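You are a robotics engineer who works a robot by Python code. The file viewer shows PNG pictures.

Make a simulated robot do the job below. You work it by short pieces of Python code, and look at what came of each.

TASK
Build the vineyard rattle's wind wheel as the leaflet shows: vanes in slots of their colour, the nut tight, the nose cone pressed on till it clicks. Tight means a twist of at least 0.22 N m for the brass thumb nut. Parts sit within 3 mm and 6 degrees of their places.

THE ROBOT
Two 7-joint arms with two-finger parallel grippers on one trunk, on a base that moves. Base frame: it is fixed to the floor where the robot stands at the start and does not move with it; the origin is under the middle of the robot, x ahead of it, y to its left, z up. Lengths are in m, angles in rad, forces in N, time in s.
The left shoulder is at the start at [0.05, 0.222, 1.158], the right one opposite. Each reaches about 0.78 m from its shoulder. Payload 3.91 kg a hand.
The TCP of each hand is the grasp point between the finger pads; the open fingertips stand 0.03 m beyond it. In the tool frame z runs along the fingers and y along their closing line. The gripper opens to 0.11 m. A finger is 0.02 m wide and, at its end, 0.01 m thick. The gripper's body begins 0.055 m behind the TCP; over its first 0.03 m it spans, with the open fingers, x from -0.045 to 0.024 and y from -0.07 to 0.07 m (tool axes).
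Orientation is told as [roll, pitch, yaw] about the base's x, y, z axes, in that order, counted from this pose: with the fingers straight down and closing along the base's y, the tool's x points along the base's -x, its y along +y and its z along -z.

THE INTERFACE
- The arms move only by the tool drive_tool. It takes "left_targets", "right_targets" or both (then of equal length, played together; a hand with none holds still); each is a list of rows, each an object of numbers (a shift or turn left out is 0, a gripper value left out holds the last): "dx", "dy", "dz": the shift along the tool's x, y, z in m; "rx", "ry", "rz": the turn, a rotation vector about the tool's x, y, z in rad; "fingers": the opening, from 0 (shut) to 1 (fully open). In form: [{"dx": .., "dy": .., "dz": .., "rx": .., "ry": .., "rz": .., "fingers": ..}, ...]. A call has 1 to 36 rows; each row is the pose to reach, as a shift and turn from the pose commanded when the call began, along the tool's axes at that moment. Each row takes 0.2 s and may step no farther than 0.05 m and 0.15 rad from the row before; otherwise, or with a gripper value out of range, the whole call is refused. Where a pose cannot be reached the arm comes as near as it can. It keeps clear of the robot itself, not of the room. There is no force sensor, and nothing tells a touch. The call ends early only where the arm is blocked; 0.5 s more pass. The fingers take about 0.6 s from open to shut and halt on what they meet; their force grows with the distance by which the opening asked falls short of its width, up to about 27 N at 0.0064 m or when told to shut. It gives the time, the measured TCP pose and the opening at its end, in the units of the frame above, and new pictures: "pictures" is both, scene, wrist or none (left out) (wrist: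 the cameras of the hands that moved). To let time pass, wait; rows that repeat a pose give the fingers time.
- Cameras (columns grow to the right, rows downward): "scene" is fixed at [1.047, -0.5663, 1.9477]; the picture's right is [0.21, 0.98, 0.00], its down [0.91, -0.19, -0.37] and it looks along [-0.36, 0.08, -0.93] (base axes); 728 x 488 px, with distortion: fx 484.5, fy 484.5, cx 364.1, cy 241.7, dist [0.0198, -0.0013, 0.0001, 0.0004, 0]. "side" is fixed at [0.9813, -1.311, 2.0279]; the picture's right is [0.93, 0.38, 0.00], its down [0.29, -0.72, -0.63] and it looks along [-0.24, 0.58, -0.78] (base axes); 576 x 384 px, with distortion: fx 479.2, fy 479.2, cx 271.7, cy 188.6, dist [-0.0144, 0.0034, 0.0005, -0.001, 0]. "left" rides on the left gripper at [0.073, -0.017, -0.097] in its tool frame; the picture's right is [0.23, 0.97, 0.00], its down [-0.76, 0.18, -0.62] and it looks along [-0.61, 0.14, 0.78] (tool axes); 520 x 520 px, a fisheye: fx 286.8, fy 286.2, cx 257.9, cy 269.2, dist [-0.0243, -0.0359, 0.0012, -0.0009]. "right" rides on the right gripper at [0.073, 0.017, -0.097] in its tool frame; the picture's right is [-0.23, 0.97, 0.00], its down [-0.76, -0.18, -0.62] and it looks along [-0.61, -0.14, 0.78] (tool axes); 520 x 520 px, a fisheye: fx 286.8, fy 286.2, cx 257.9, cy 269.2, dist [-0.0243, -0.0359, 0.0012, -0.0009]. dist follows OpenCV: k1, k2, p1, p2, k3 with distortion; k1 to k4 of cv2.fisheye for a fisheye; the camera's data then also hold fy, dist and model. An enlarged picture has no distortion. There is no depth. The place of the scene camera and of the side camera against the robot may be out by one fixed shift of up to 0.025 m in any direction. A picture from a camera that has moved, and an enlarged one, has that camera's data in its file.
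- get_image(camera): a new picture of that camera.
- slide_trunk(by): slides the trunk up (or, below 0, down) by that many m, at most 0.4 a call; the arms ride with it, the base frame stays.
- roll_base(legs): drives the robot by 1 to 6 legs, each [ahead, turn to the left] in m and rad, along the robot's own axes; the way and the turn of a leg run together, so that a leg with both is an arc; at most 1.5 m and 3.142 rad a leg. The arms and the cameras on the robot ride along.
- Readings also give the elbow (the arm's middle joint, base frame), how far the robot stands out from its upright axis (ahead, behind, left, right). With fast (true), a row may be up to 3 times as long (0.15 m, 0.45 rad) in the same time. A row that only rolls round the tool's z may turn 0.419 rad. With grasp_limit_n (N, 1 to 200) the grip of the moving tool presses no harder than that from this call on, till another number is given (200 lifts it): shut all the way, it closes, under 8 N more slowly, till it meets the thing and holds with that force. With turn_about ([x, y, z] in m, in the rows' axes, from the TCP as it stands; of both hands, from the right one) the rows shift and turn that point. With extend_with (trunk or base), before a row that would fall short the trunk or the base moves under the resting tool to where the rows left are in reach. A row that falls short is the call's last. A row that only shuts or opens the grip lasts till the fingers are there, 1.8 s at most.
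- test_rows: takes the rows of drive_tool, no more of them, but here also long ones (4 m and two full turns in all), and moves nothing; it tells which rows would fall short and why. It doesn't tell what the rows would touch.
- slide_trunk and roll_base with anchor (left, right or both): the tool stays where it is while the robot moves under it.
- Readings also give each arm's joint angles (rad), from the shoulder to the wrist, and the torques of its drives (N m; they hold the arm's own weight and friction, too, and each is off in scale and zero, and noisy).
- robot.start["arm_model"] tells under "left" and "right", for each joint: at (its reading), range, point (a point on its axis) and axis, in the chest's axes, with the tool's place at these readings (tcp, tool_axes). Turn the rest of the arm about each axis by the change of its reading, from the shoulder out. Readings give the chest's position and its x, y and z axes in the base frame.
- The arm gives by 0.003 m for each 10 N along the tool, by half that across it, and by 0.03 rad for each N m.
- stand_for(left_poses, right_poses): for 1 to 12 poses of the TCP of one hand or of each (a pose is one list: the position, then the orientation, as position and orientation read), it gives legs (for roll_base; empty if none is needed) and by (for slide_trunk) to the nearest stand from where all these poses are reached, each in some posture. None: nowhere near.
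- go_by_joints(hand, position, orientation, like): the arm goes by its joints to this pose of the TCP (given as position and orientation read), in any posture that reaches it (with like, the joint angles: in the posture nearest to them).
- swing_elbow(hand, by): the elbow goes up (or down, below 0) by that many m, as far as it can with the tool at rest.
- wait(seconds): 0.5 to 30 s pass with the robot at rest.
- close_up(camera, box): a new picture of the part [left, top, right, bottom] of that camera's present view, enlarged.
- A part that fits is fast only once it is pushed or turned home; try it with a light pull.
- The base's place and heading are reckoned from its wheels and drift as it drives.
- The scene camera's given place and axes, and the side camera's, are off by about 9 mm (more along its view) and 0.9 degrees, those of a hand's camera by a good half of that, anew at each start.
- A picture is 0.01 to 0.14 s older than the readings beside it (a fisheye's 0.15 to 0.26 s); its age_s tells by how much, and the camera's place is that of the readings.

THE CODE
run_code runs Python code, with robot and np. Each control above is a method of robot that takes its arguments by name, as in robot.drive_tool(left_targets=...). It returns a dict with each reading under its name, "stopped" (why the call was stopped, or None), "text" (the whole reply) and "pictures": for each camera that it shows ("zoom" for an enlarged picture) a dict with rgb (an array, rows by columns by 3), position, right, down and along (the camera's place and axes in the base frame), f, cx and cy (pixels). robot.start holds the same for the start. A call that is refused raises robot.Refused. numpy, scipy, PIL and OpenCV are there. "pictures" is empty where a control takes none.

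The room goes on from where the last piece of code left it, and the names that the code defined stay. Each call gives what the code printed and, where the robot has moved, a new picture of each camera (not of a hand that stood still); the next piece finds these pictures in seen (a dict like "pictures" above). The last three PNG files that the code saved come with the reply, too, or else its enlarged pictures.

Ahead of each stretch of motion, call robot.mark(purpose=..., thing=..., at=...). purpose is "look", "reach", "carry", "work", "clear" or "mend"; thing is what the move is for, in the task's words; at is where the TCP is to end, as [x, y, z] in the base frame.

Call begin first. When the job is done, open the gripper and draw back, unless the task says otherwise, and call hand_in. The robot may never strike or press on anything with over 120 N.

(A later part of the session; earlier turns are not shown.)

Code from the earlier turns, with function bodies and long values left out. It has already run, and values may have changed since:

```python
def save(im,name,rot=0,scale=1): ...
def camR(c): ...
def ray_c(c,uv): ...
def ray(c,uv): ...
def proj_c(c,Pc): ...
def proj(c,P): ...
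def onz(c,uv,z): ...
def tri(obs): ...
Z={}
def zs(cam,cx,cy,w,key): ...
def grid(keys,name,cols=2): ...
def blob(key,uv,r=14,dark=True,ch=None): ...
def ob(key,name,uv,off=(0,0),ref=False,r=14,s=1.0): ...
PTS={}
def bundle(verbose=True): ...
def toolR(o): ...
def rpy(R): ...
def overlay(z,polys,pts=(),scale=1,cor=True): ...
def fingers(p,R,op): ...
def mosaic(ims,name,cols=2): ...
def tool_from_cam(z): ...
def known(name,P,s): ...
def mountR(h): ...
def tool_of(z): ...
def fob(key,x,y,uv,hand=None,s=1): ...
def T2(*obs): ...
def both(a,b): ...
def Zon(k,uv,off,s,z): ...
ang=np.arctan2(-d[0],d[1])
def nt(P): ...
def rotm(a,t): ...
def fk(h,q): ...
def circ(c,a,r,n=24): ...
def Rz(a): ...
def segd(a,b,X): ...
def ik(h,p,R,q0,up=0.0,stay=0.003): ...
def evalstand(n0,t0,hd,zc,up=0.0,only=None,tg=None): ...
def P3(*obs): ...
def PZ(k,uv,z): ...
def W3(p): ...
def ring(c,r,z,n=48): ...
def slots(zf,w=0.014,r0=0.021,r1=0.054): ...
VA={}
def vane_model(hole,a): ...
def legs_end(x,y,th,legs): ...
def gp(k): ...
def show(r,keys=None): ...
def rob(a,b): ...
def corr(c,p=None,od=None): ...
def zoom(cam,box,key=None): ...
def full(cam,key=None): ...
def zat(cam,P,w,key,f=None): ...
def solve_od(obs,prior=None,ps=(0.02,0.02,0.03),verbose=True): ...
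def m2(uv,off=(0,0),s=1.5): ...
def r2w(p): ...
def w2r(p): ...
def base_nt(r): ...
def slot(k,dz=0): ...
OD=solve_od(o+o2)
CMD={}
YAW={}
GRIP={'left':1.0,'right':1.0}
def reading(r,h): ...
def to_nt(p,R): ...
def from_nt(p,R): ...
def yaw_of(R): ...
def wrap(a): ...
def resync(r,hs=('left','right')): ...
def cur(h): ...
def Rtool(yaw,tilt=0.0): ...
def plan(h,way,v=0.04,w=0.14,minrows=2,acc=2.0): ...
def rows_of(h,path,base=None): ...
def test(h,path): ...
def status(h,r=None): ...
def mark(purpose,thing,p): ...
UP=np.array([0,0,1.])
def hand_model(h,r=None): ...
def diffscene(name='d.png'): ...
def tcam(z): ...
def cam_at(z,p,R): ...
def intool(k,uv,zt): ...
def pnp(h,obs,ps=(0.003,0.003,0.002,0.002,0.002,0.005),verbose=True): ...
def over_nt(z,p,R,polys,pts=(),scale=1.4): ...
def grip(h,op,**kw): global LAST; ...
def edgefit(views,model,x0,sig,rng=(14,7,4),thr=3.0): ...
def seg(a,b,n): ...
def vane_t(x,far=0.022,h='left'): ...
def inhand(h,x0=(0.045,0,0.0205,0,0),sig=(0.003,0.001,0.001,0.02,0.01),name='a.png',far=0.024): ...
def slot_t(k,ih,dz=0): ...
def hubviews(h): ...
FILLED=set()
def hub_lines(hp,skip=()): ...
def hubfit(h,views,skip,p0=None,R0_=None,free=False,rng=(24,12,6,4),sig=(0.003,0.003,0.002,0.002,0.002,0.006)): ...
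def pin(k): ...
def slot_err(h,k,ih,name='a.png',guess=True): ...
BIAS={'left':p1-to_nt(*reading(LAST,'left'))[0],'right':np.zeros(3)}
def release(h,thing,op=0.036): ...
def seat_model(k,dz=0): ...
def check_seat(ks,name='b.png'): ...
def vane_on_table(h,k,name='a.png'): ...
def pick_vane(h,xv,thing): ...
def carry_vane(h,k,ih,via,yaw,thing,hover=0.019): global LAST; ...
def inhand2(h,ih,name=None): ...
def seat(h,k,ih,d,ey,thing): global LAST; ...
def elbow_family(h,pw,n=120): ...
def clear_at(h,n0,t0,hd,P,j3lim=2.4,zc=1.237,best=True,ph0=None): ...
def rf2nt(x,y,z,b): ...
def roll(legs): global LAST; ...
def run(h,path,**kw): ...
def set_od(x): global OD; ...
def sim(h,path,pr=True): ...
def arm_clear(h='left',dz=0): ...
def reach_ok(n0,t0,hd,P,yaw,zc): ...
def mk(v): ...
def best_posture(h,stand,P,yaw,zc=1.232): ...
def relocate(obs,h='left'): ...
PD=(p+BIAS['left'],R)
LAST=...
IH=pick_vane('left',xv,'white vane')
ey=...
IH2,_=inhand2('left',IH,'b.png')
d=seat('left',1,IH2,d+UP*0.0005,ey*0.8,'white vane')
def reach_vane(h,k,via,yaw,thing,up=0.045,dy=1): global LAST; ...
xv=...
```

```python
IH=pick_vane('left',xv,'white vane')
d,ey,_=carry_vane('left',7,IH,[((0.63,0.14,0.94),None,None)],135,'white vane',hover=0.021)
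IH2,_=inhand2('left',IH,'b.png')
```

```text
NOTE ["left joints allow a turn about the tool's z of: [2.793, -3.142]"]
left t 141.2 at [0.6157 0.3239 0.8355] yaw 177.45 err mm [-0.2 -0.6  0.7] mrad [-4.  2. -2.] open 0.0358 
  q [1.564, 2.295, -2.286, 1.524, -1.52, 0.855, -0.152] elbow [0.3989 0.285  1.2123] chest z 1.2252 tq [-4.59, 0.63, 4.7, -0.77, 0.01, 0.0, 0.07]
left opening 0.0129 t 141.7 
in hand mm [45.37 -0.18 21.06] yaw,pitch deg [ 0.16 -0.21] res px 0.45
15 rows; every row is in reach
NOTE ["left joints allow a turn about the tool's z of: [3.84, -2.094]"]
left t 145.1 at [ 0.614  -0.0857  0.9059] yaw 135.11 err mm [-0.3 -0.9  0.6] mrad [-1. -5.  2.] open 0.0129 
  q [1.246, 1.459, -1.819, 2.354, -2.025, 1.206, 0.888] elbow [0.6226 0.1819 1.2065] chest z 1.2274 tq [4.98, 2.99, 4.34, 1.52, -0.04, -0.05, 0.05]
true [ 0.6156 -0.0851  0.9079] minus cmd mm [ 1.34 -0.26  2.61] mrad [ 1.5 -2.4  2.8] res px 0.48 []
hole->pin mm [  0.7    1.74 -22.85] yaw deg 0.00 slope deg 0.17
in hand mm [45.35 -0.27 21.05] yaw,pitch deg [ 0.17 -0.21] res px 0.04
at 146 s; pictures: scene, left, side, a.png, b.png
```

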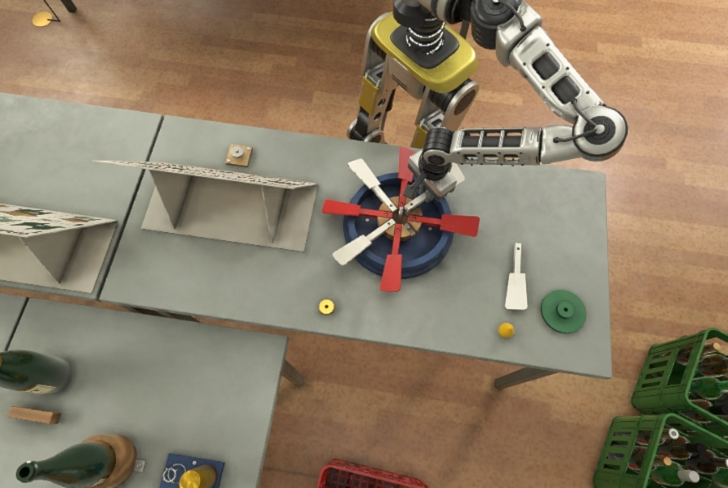

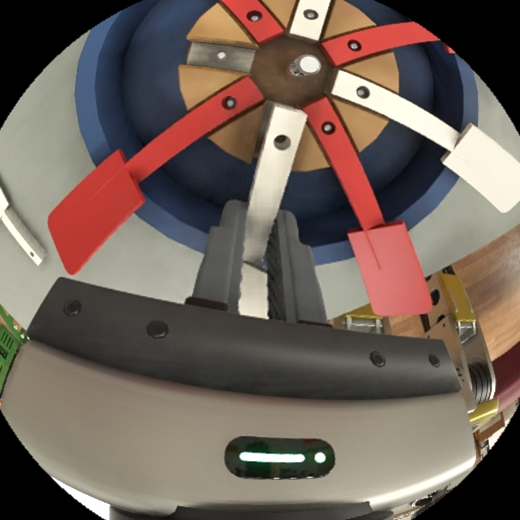

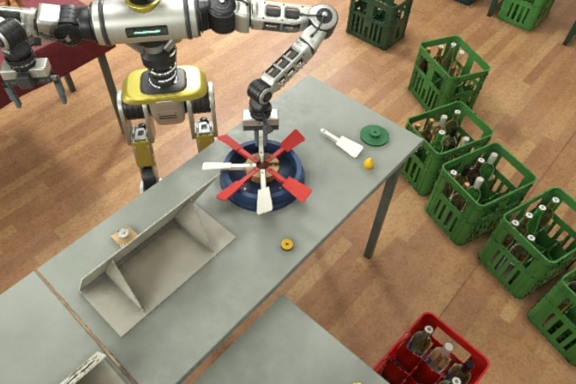

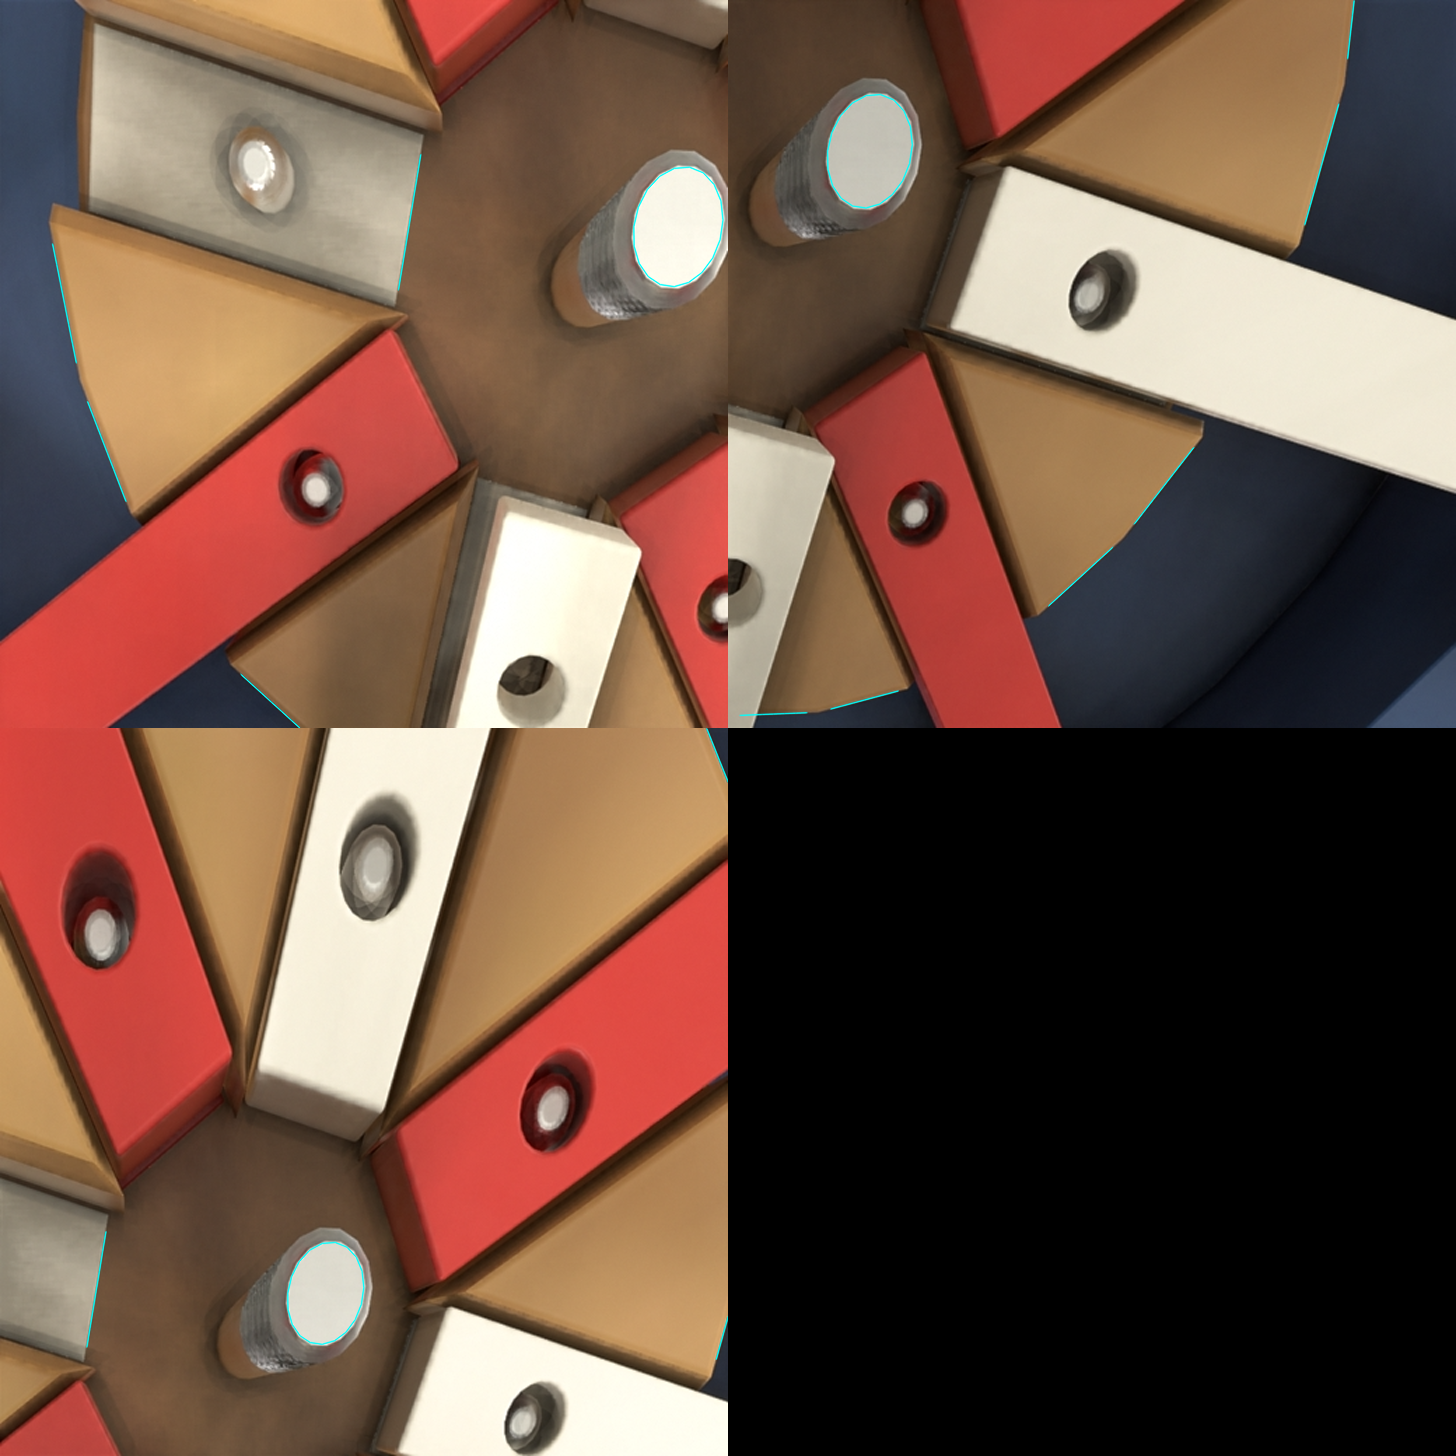

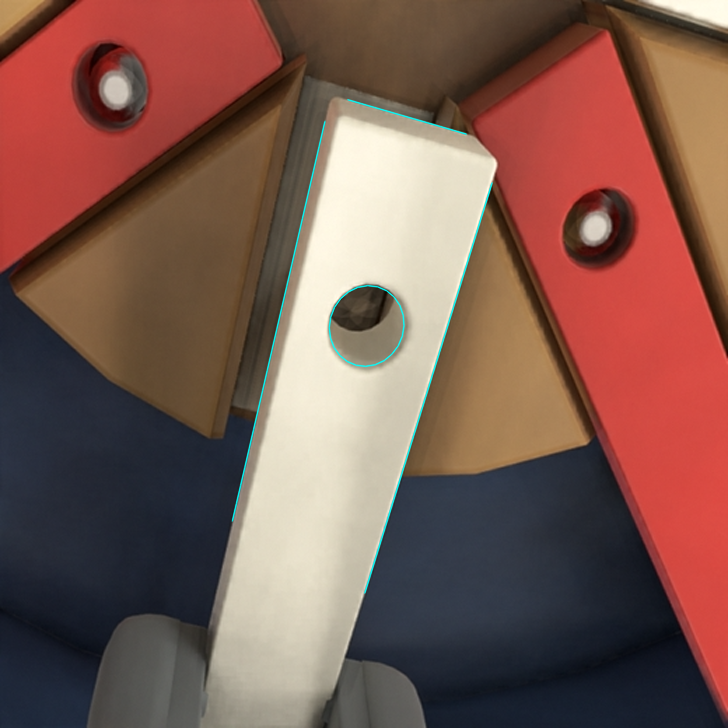

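```python
d=seat('left',7,IH2,d+UP*0.0008,ey,'white vane')
```

```text
NOTE ["left joints allow a turn about the tool's z of: [3.84, -2.094]"]
left t 147.1 at [ 0.6155 -0.0818  0.8876] yaw 134.94 err mm [0.5 1.3 3.6] mrad [ 3. -4. -1.] open 0.0129 
  q [1.201, 1.431, -1.841, 2.311, -2.075, 1.159, 0.897] elbow [0.6257 0.1793 1.2004] chest z 1.2276 tq [3.04, 1.93, 2.79, 1.83, 0.14, -0.48, 0.14]
in hand mm [45.46 -0.37 21.05] yaw,pitch deg [-0.07 -0.21] res px 0.51
true [ 0.617  -0.083   0.8883] minus cmd mm [2.06 0.09 4.25] mrad [ 6.4 -0.9  0.6] res px 0.51 []
hole->pin mm [-0.65 -0.5  -3.05] yaw deg 0.13 slope deg 0.43
at 147 s; pictures: scene, left, side, a.png
```

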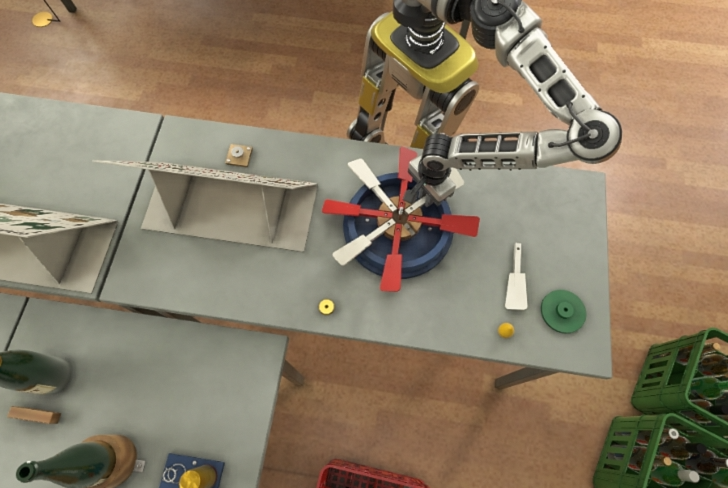

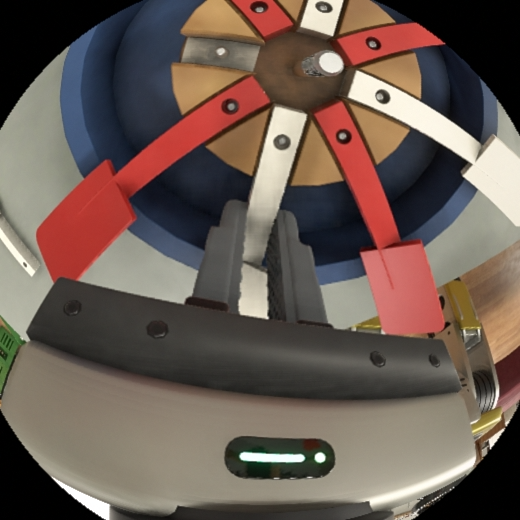

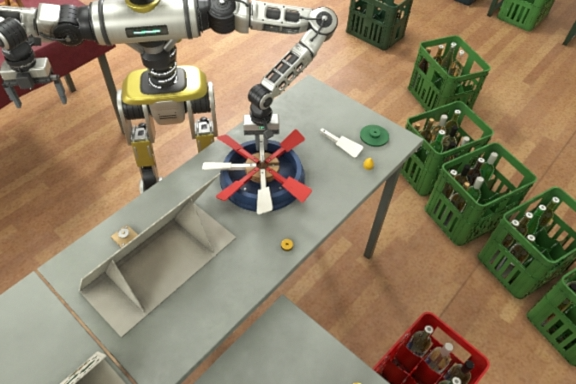

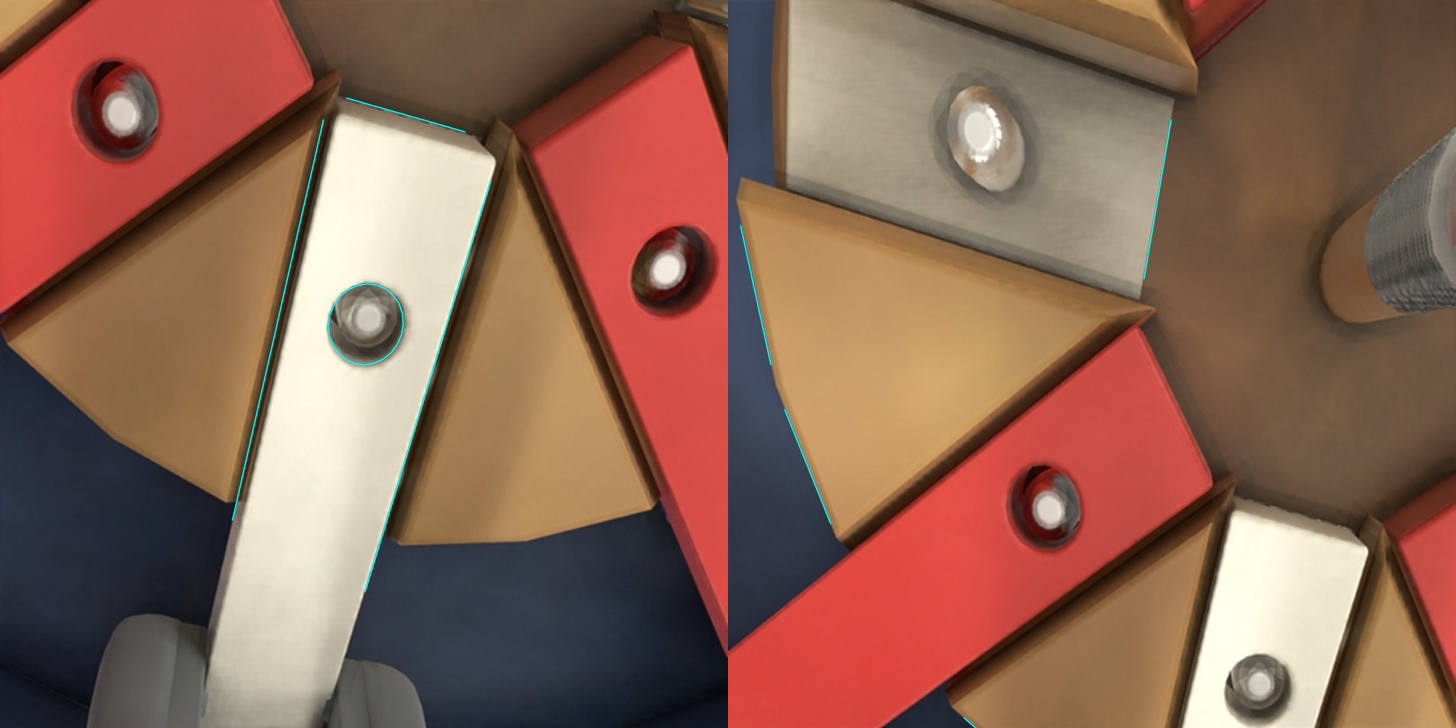

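```python
FILLED.add(7)
release('left','white vane')
xv=reach_vane('left','W3',[((0.68,0.02,0.955),None,None)],0.0,'white vane')
check_seat([0,1,2,3,4,6,7])
```

```text
left opening 0.036 t 147.7 
every row is in reach
NOTE ["left joints allow a turn about the tool's z of: [0.349, -5.585]"]
left t 152.4 at [0.7371 0.1613 0.8643] yaw 0.01 err mm [-0.6 -0.4  0.4] mrad [ 1. -2.  0.] open 0.036 
  q [1.255, 1.85, -1.957, 1.688, -1.56, 0.874, -2.639] elbow [0.5337 0.2474 1.2355] chest z 1.2264 tq [0.98, 3.8, 4.96, -0.78, -0.05, -0.02, 0.13]
vane in tool mm [43.98 -1.95 50.5 ] expected [43.58 -0.48 50.78] yaw 0.29 res 0.09
at 153 s; pictures: scene, left, side, a.png, b.png
```

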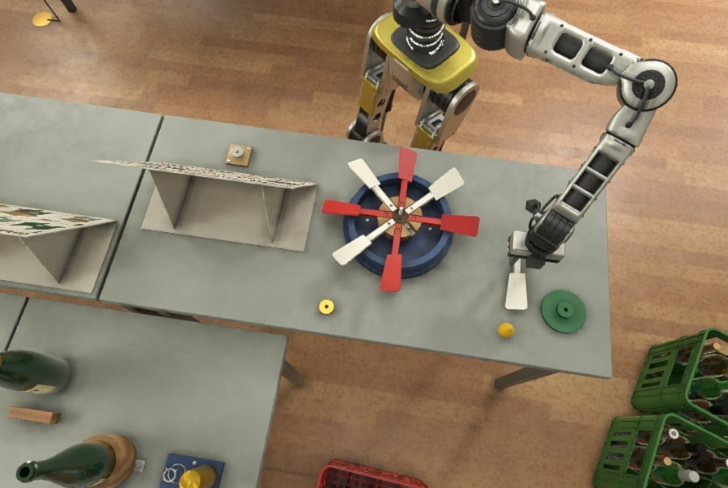

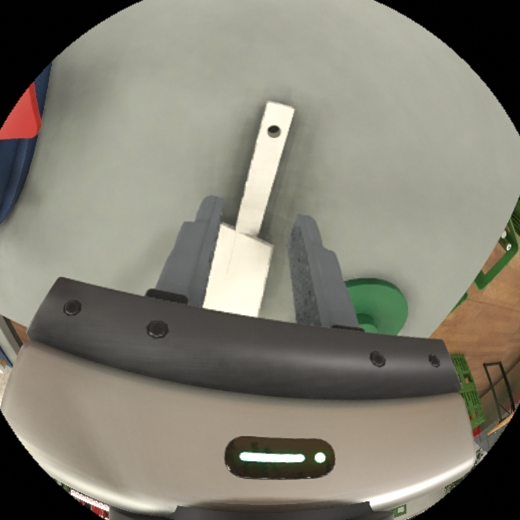

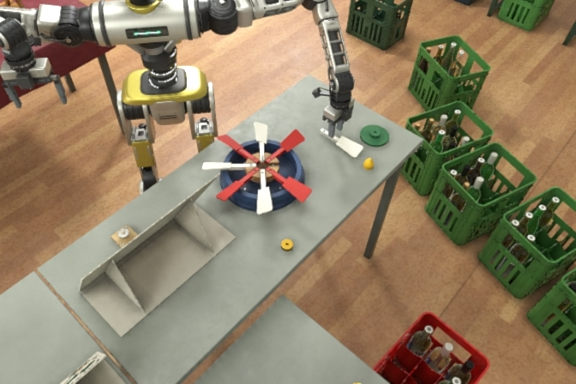

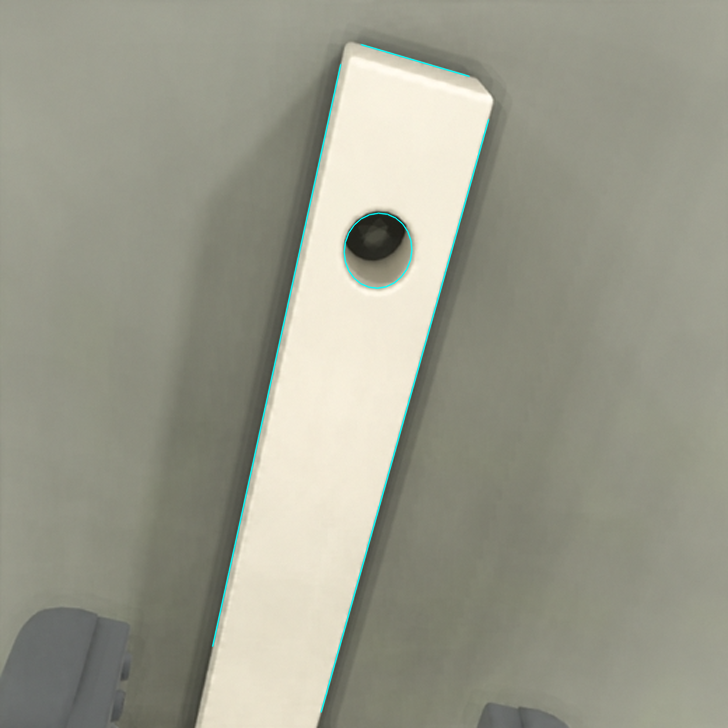

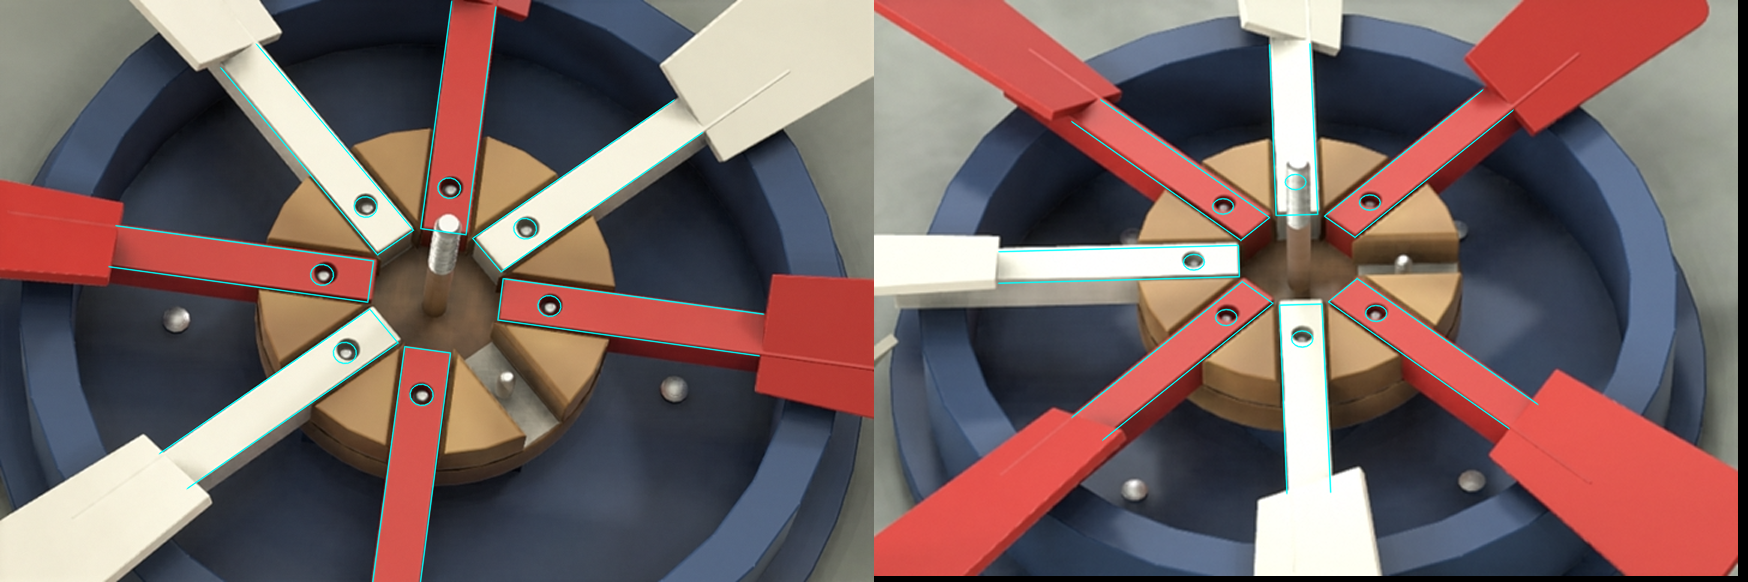

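```python
IH=pick_vane('left',xv,'white vane')
d,ey,_=carry_vane('left',5,IH,[((0.74,0.095,0.94),None,None)],45,'white vane',hover=0.021)
IH2,_=inhand2('left',IH,'b.png')
```

```text
NOTE ["left joints allow a turn about the tool's z of: [0.349, -5.585]"]
left t 154.0 at [0.7379 0.1599 0.8342] yaw -0.34 err mm [-0.9  0.5  0.1] mrad [ 1. -0. -1.] open 0.036 
  q [1.222, 1.77, -2.032, 1.627, -1.534, 0.764, -2.639] elbow [0.5517 0.2436 1.2289] chest z 1.2264 tq [1.27, 3.98, 4.28, -1.28, 0.11, -0.06, 0.03]
left opening 0.0129 t 154.6 
in hand mm [44.03 -0.41 20.09] yaw,pitch deg [-0.12 -0.15] res px 0.04
11 rows; every row is in reach
NOTE ["left joints allow a turn about the tool's z of: [1.92, -4.014]"]
left t 157.3 at [ 0.7283 -0.083   0.9031] yaw 45.10 err mm [ 0.6 -0.1 -1.3] mrad [-1. -2.  2.] open 0.0129 
  q [1.306, 1.389, -1.752, 1.943, -1.791, 1.178, -1.068] elbow [0.6342 0.1628 1.2051] chest z 1.2287 tq [6.59, 2.0, 5.24, 0.83, -0.07, -0.08, 0.07]
true [ 0.7292 -0.084   0.9049] minus cmd mm [ 1.46 -1.19  0.46] mrad [-0.4 -4.8  2. ] res px 0.41 []
hole->pin mm [ -0.44   0.37 -20.65] yaw deg -0.23 slope deg 0.32
in hand mm [44.1  -0.39 20.08] yaw,pitch deg [-0.09 -0.15] res px 0.07
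at 158 s; pictures: scene, left, side, a.png, b.png
```

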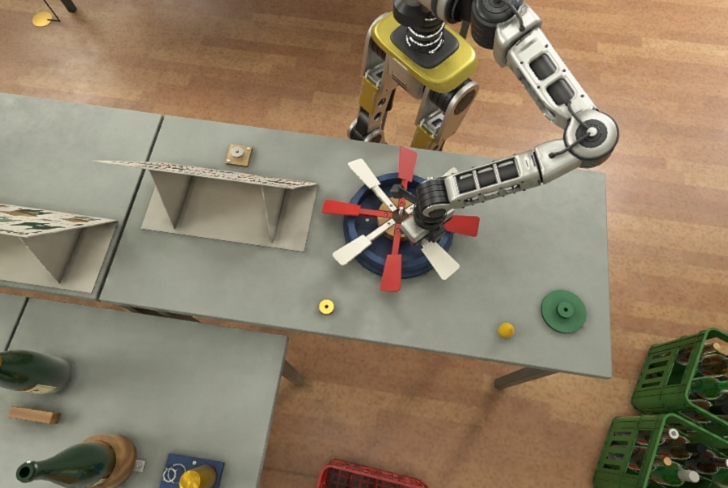

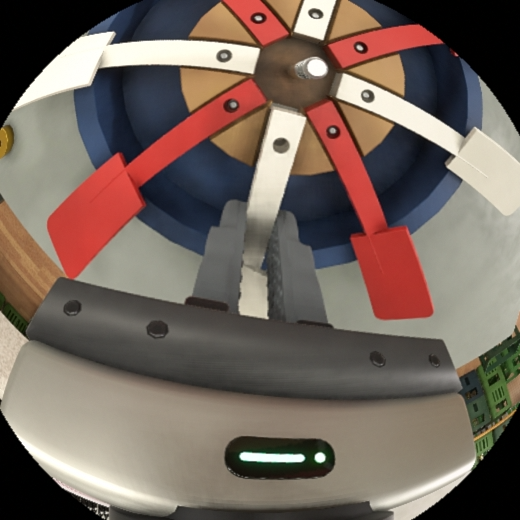

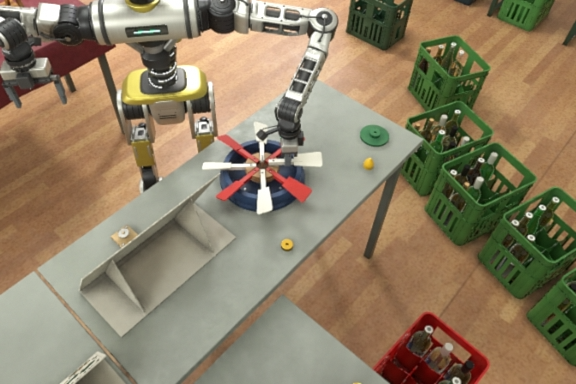

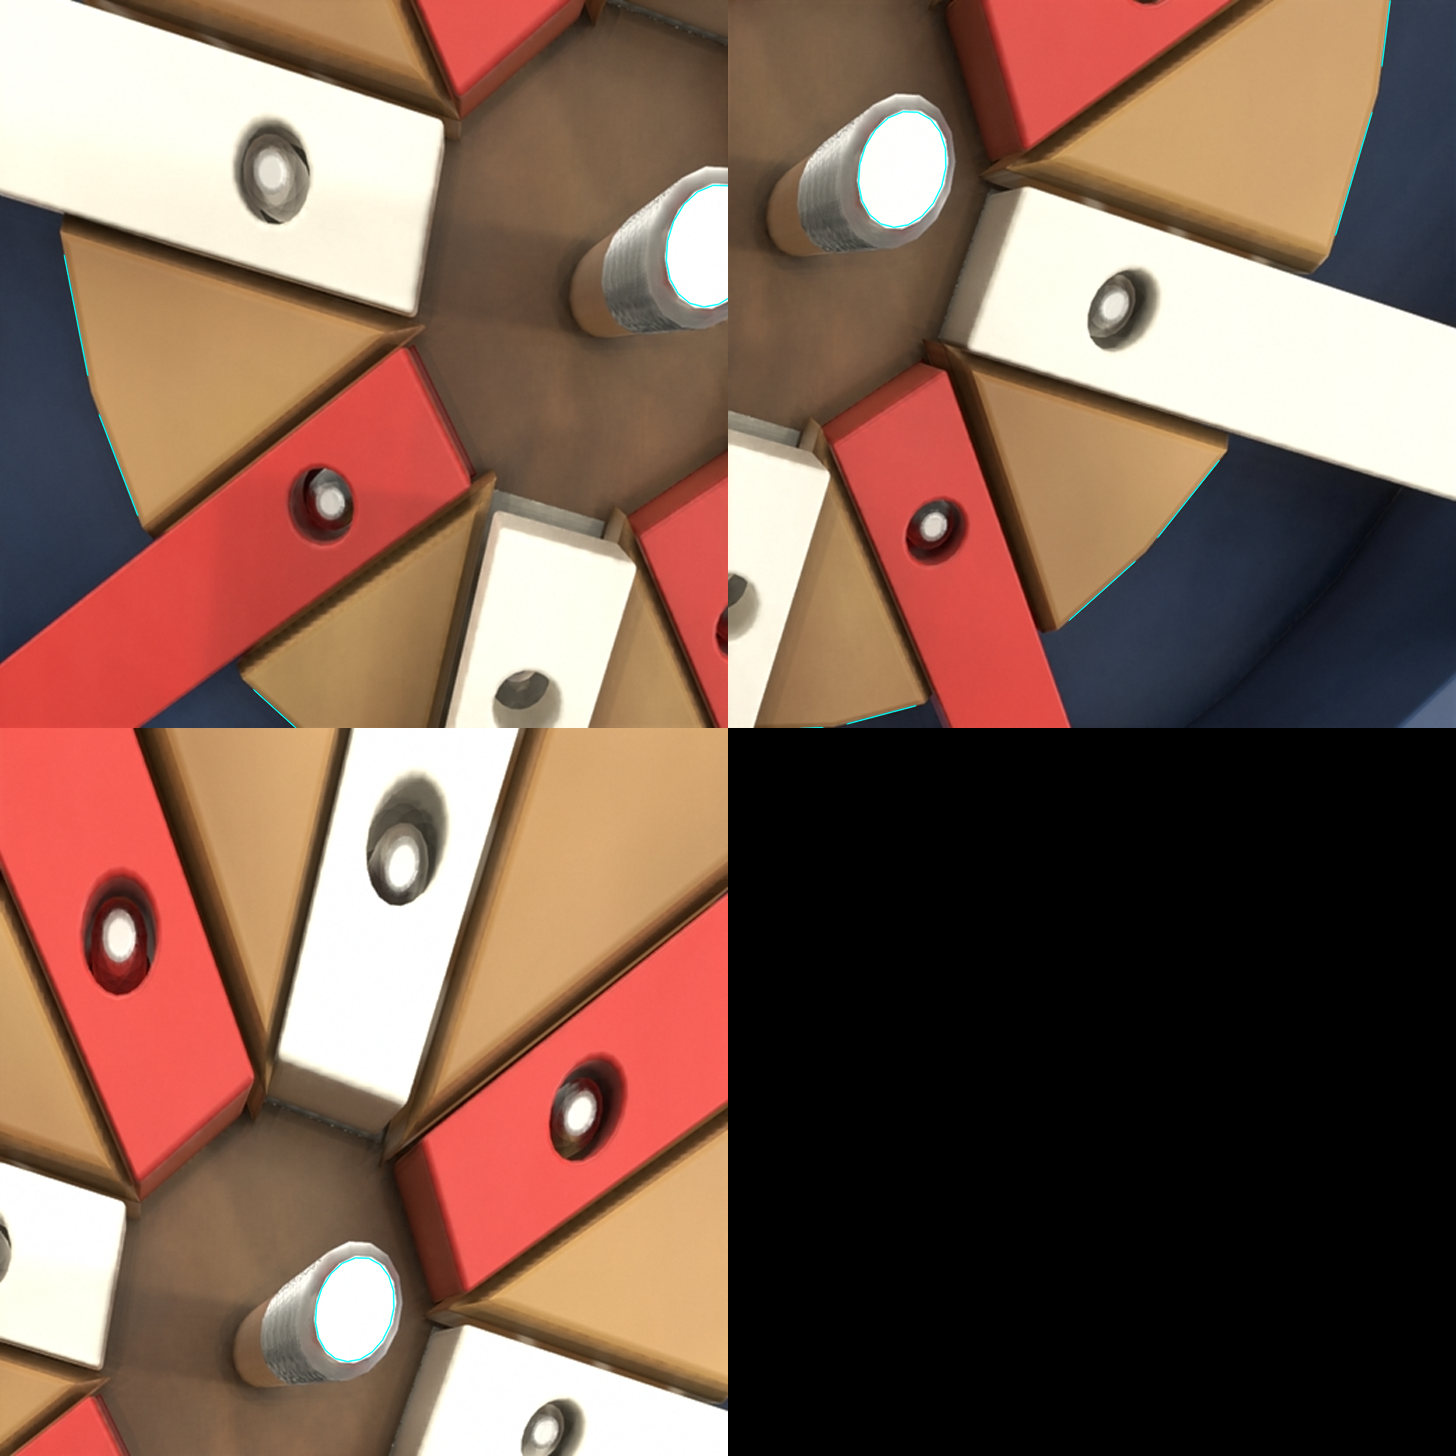

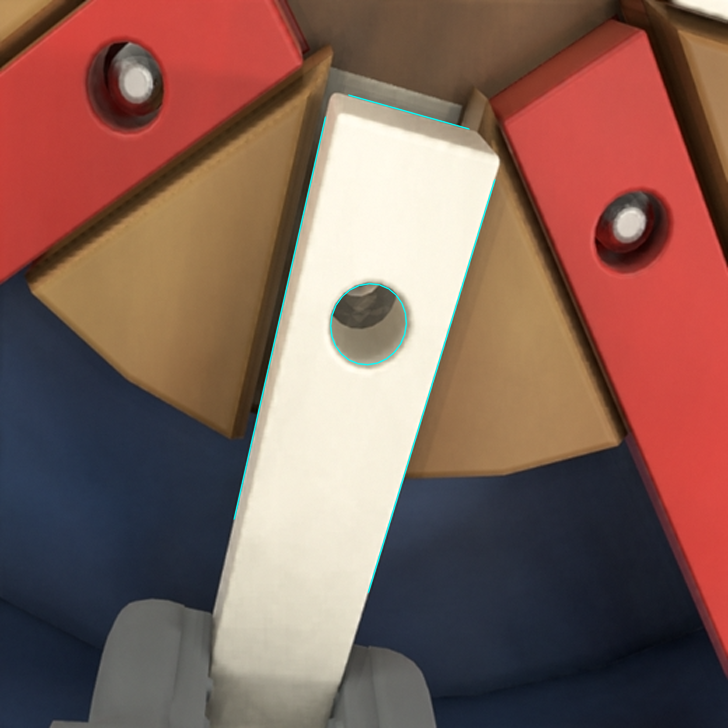

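```python
d=seat('left',5,IH2,d+UP*0.0008,ey,'white vane')
def ntcam(z):
    c=corr(z); d=dict(c); Q=Rz(-ang); d['position']=Q@c['position']; d['right'],d['down'],d['along']=(Q@camR(c)).T; return d
def cir(c,r,z,a0=0,a1=360,n=48): t=np.radians(np.linspace(a0,a1,n)); return np.c_[c[0]+r*np.cos(t),c[1]+r*np.sin(t),0*t+z]
V=[ntcam(Z['scdisc']),ntcam(Z['sddisc']),cam_at(Z['Bdisc'],*PD)]
dc=nt(PTS['disc'])
ims=[overlay(v,[cir(dc,0.02,0.8205),cir(dc,0.02,0.8075),cir(dc,0.005,0.8205),cir(dc,0.055,0.8075),cir(dc,0.055,0.8014)],scale=s,cor=False) for v,s in zip(V,(1.2,1.5,1.4))]
cc=nt(PTS['cone'])
ims.append(overlay(cam_at(Z['Bcone'],*PD),[cir(cc,0.018,0.8014),cir(cc,0.018,0.8134)],[cc],scale=1.4,cor=False))
mosaic(ims,'b.png')
nc=nt(PTS['nut']); wc=nt(PTS['wash'])
ims=[overlay(ntcam(zat(c,W3(P),w,'tmp')),M,scale=s,cor=False) for P,M in [(nc,[cir(nc,0.018,0.8134),cir(nc,0.018,0.8014),cir(nc,0.0042,0.8134)]),(wc,[cir(wc,0.016,0.8235),cir(wc,0.0045,0.8235)]),(cc-UP*0.02,[cir(cc,0.018,0.8014),cir(cc,0.018,0.8134),cir(cc,0.003,0.8414)])] for c,w,s in [('scene',60,0.8),('side',50,1)]]
mosaic(ims,'c.png',2)
```

```text
NOTE ["left joints allow a turn about the tool's z of: [1.92, -4.014]"]
left t 159.0 at [ 0.7283 -0.0825  0.8861] yaw 44.64 err mm [0.9 0.1 0.7] mrad [-5. -2. -2.] open 0.0129 
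  q [1.269, 1.372, -1.768, 1.915, -1.812, 1.126, -1.072] elbow [0.6376 0.1614 1.2026] chest z 1.2288 tq [5.5, 3.05, 4.35, 0.17, -0.12, 0.44, -0.03]
in hand mm [44.09 -0.41 20.06] yaw,pitch deg [-0.11 -0.15] res px 0.46
true [ 0.7293 -0.0833  0.888 ] minus cmd mm [ 1.82 -0.75  2.67] mrad [-4.6 -4.7 -2.5] res px 0.5 []
hole->pin mm [-0.15 -0.41 -3.96] yaw deg 0.28 slope deg 0.15
at 159 s; pictures: scene, left, side, a.png, b.png, c.png
```

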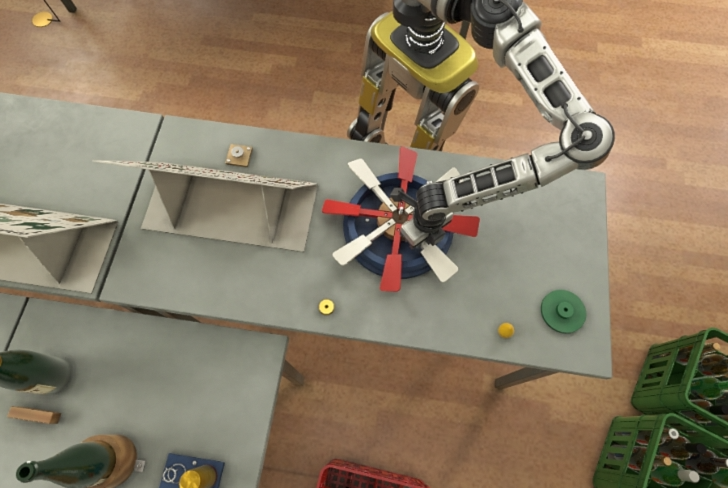

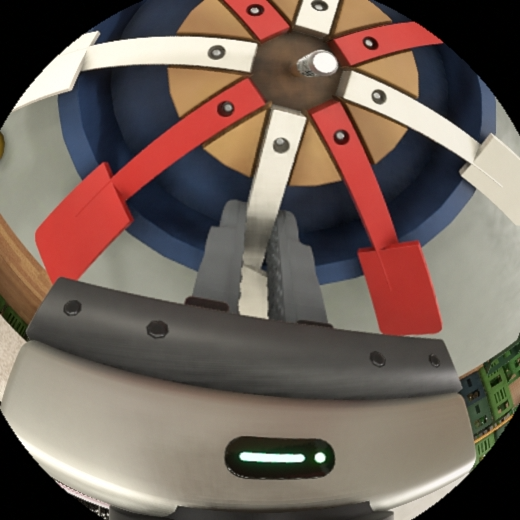

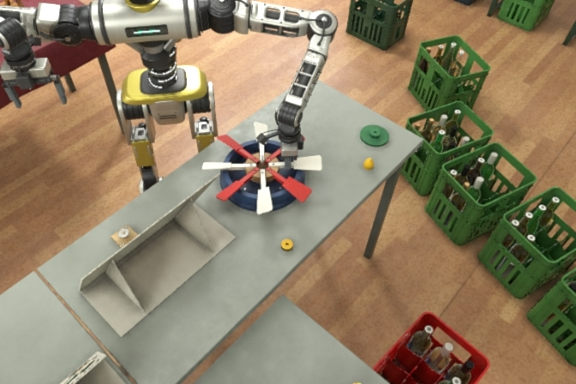

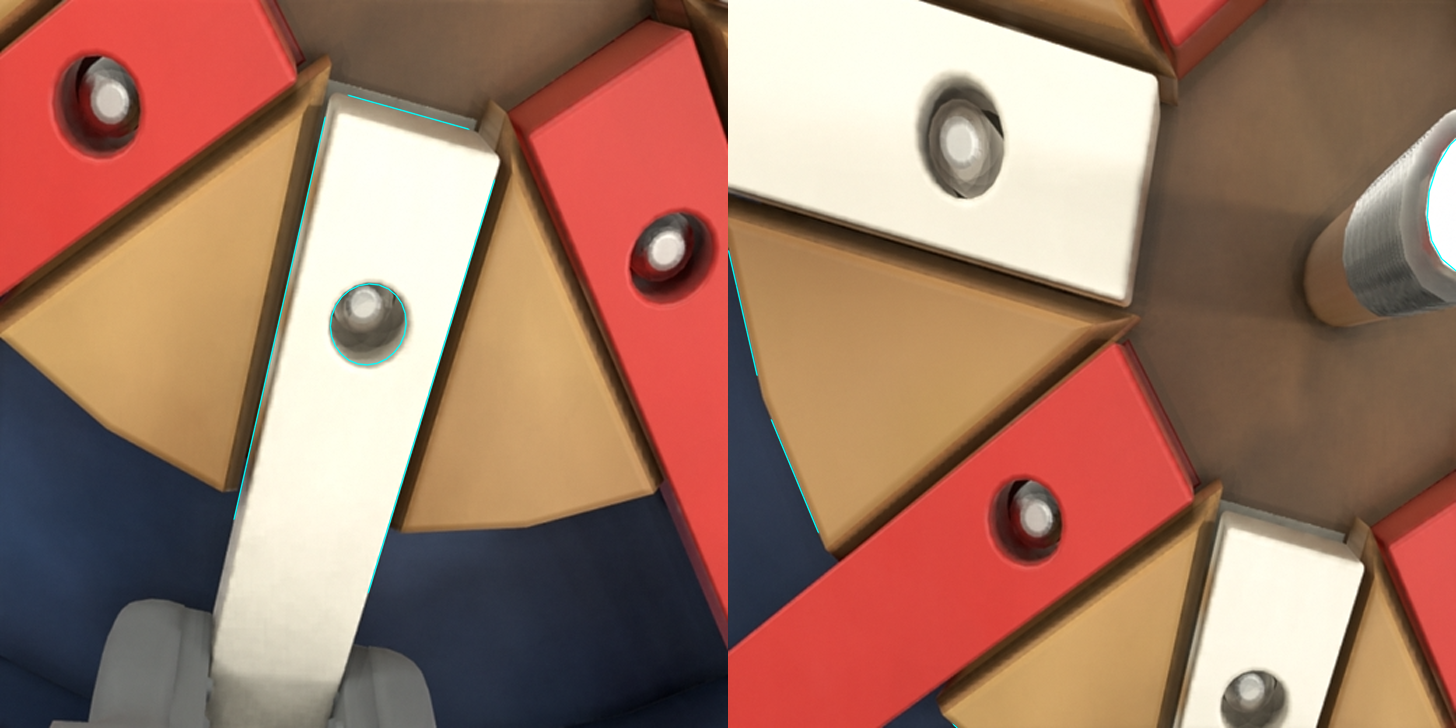

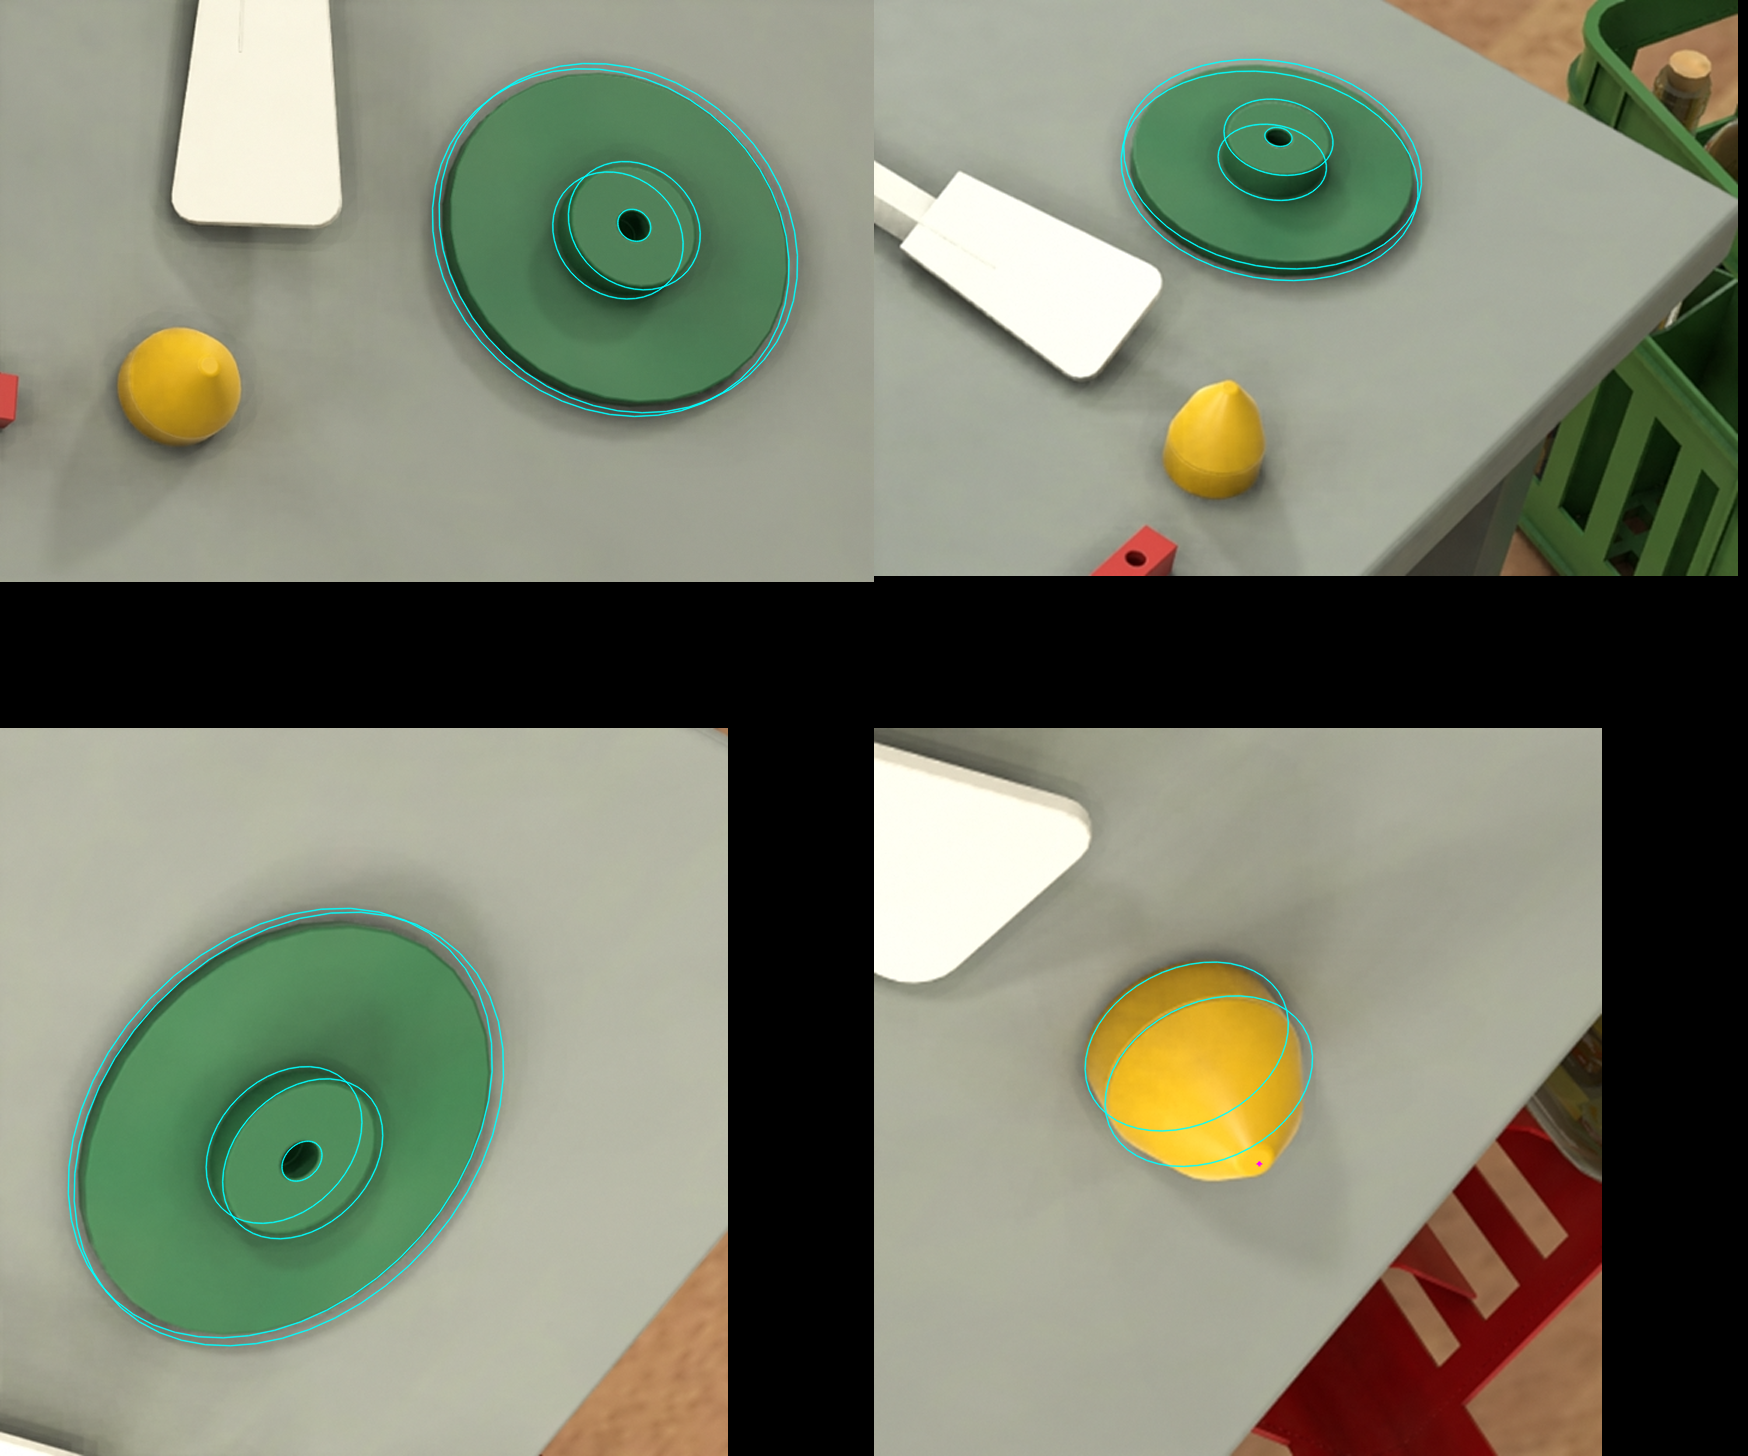

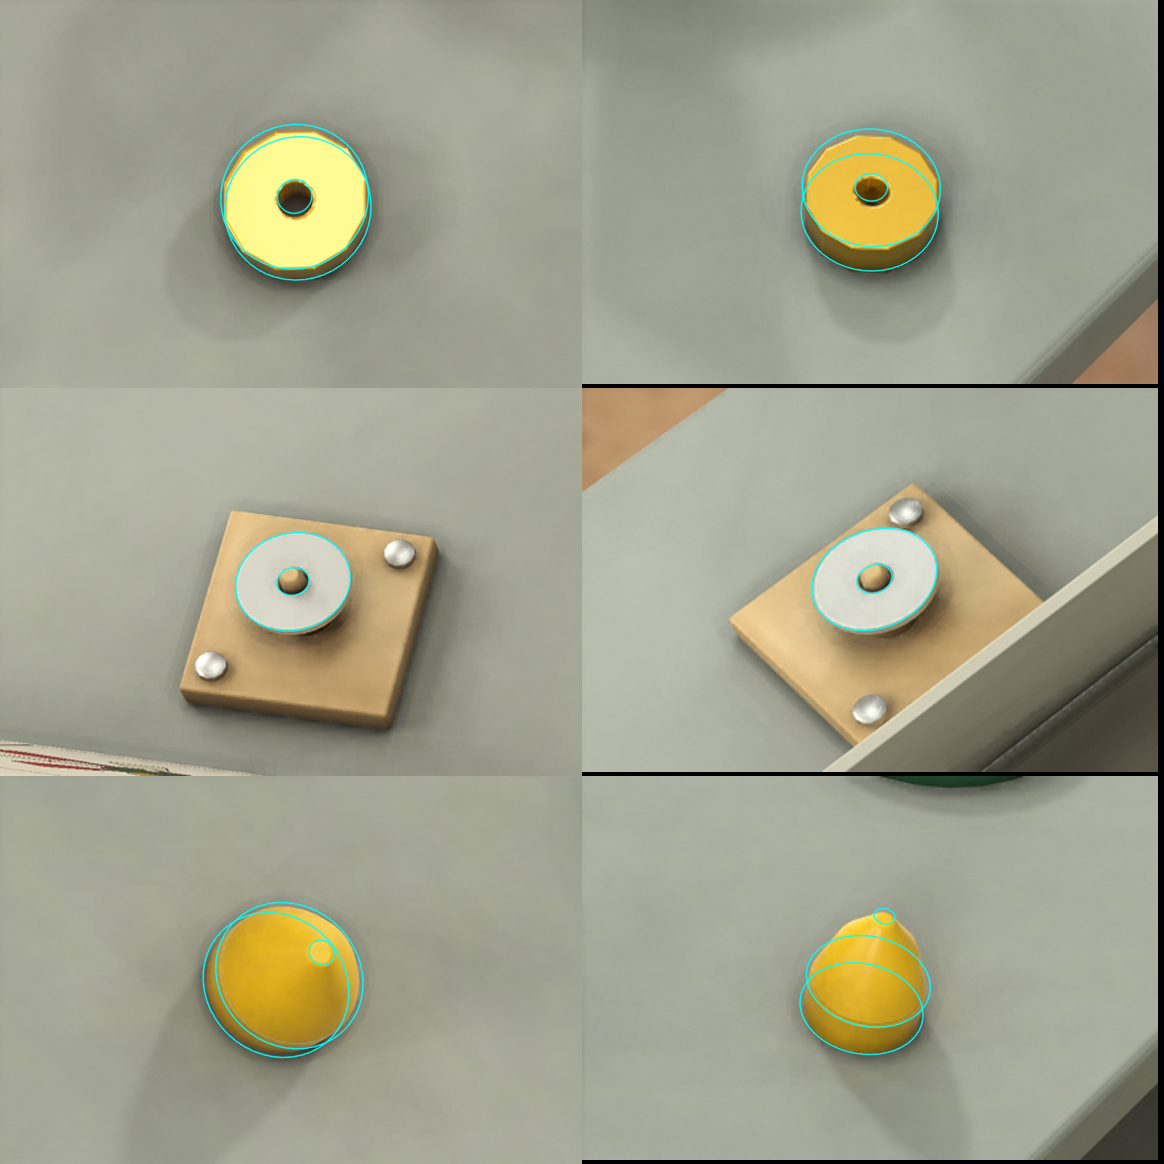

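```python
import inspect
status('left')
print(CMD, YAW, GRIP, BIAS, OD, FILLED)
```

```text
left t 159.0 at [ 0.7283 -0.0825  0.8861] yaw 44.64 err mm [0.9 0.1 0.7] mrad [-5. -2. -2.] open 0.0129 
  q [1.269, 1.372, -1.768, 1.915, -1.812, 1.126, -1.072] elbow [0.6376 0.1614 1.2026] chest z 1.2288 tq [5.5, 3.05, 4.35, 0.17, -0.12, 0.44, -0.03]
{'left': (array([ 0.6556, -0.3454,  0.8854]), array([[-0.9174, -0.398 ,  0.    ],
       [-0.398 ,  0.9174,  0.    ],
       [ 0.    ,  0.    , -1.    ]])), 'right': (array([ 0.026 , -0.6109,  1.1606]), array([[-0.4897,  0.8719,  0.0004],
       [ 0.8719,  0.4897,  0.0014],
       [ 0.001 ,  0.001 , -1.    ]]))} {'left': np.float64(0.7813870160673054), 'right': np.float64(-0.6869031165608943)} {'left': 0.0, 'right': 1.0} {'left': array([ 0.0009, -0.0008,  0.0019]), 'right': array([0., 0., 0.])} [-0.008   0.0039  0.0135] {0, 1, 2, 3, 4, 6, 7}
at 159 s; pictures: none, as the robot has not moved
```

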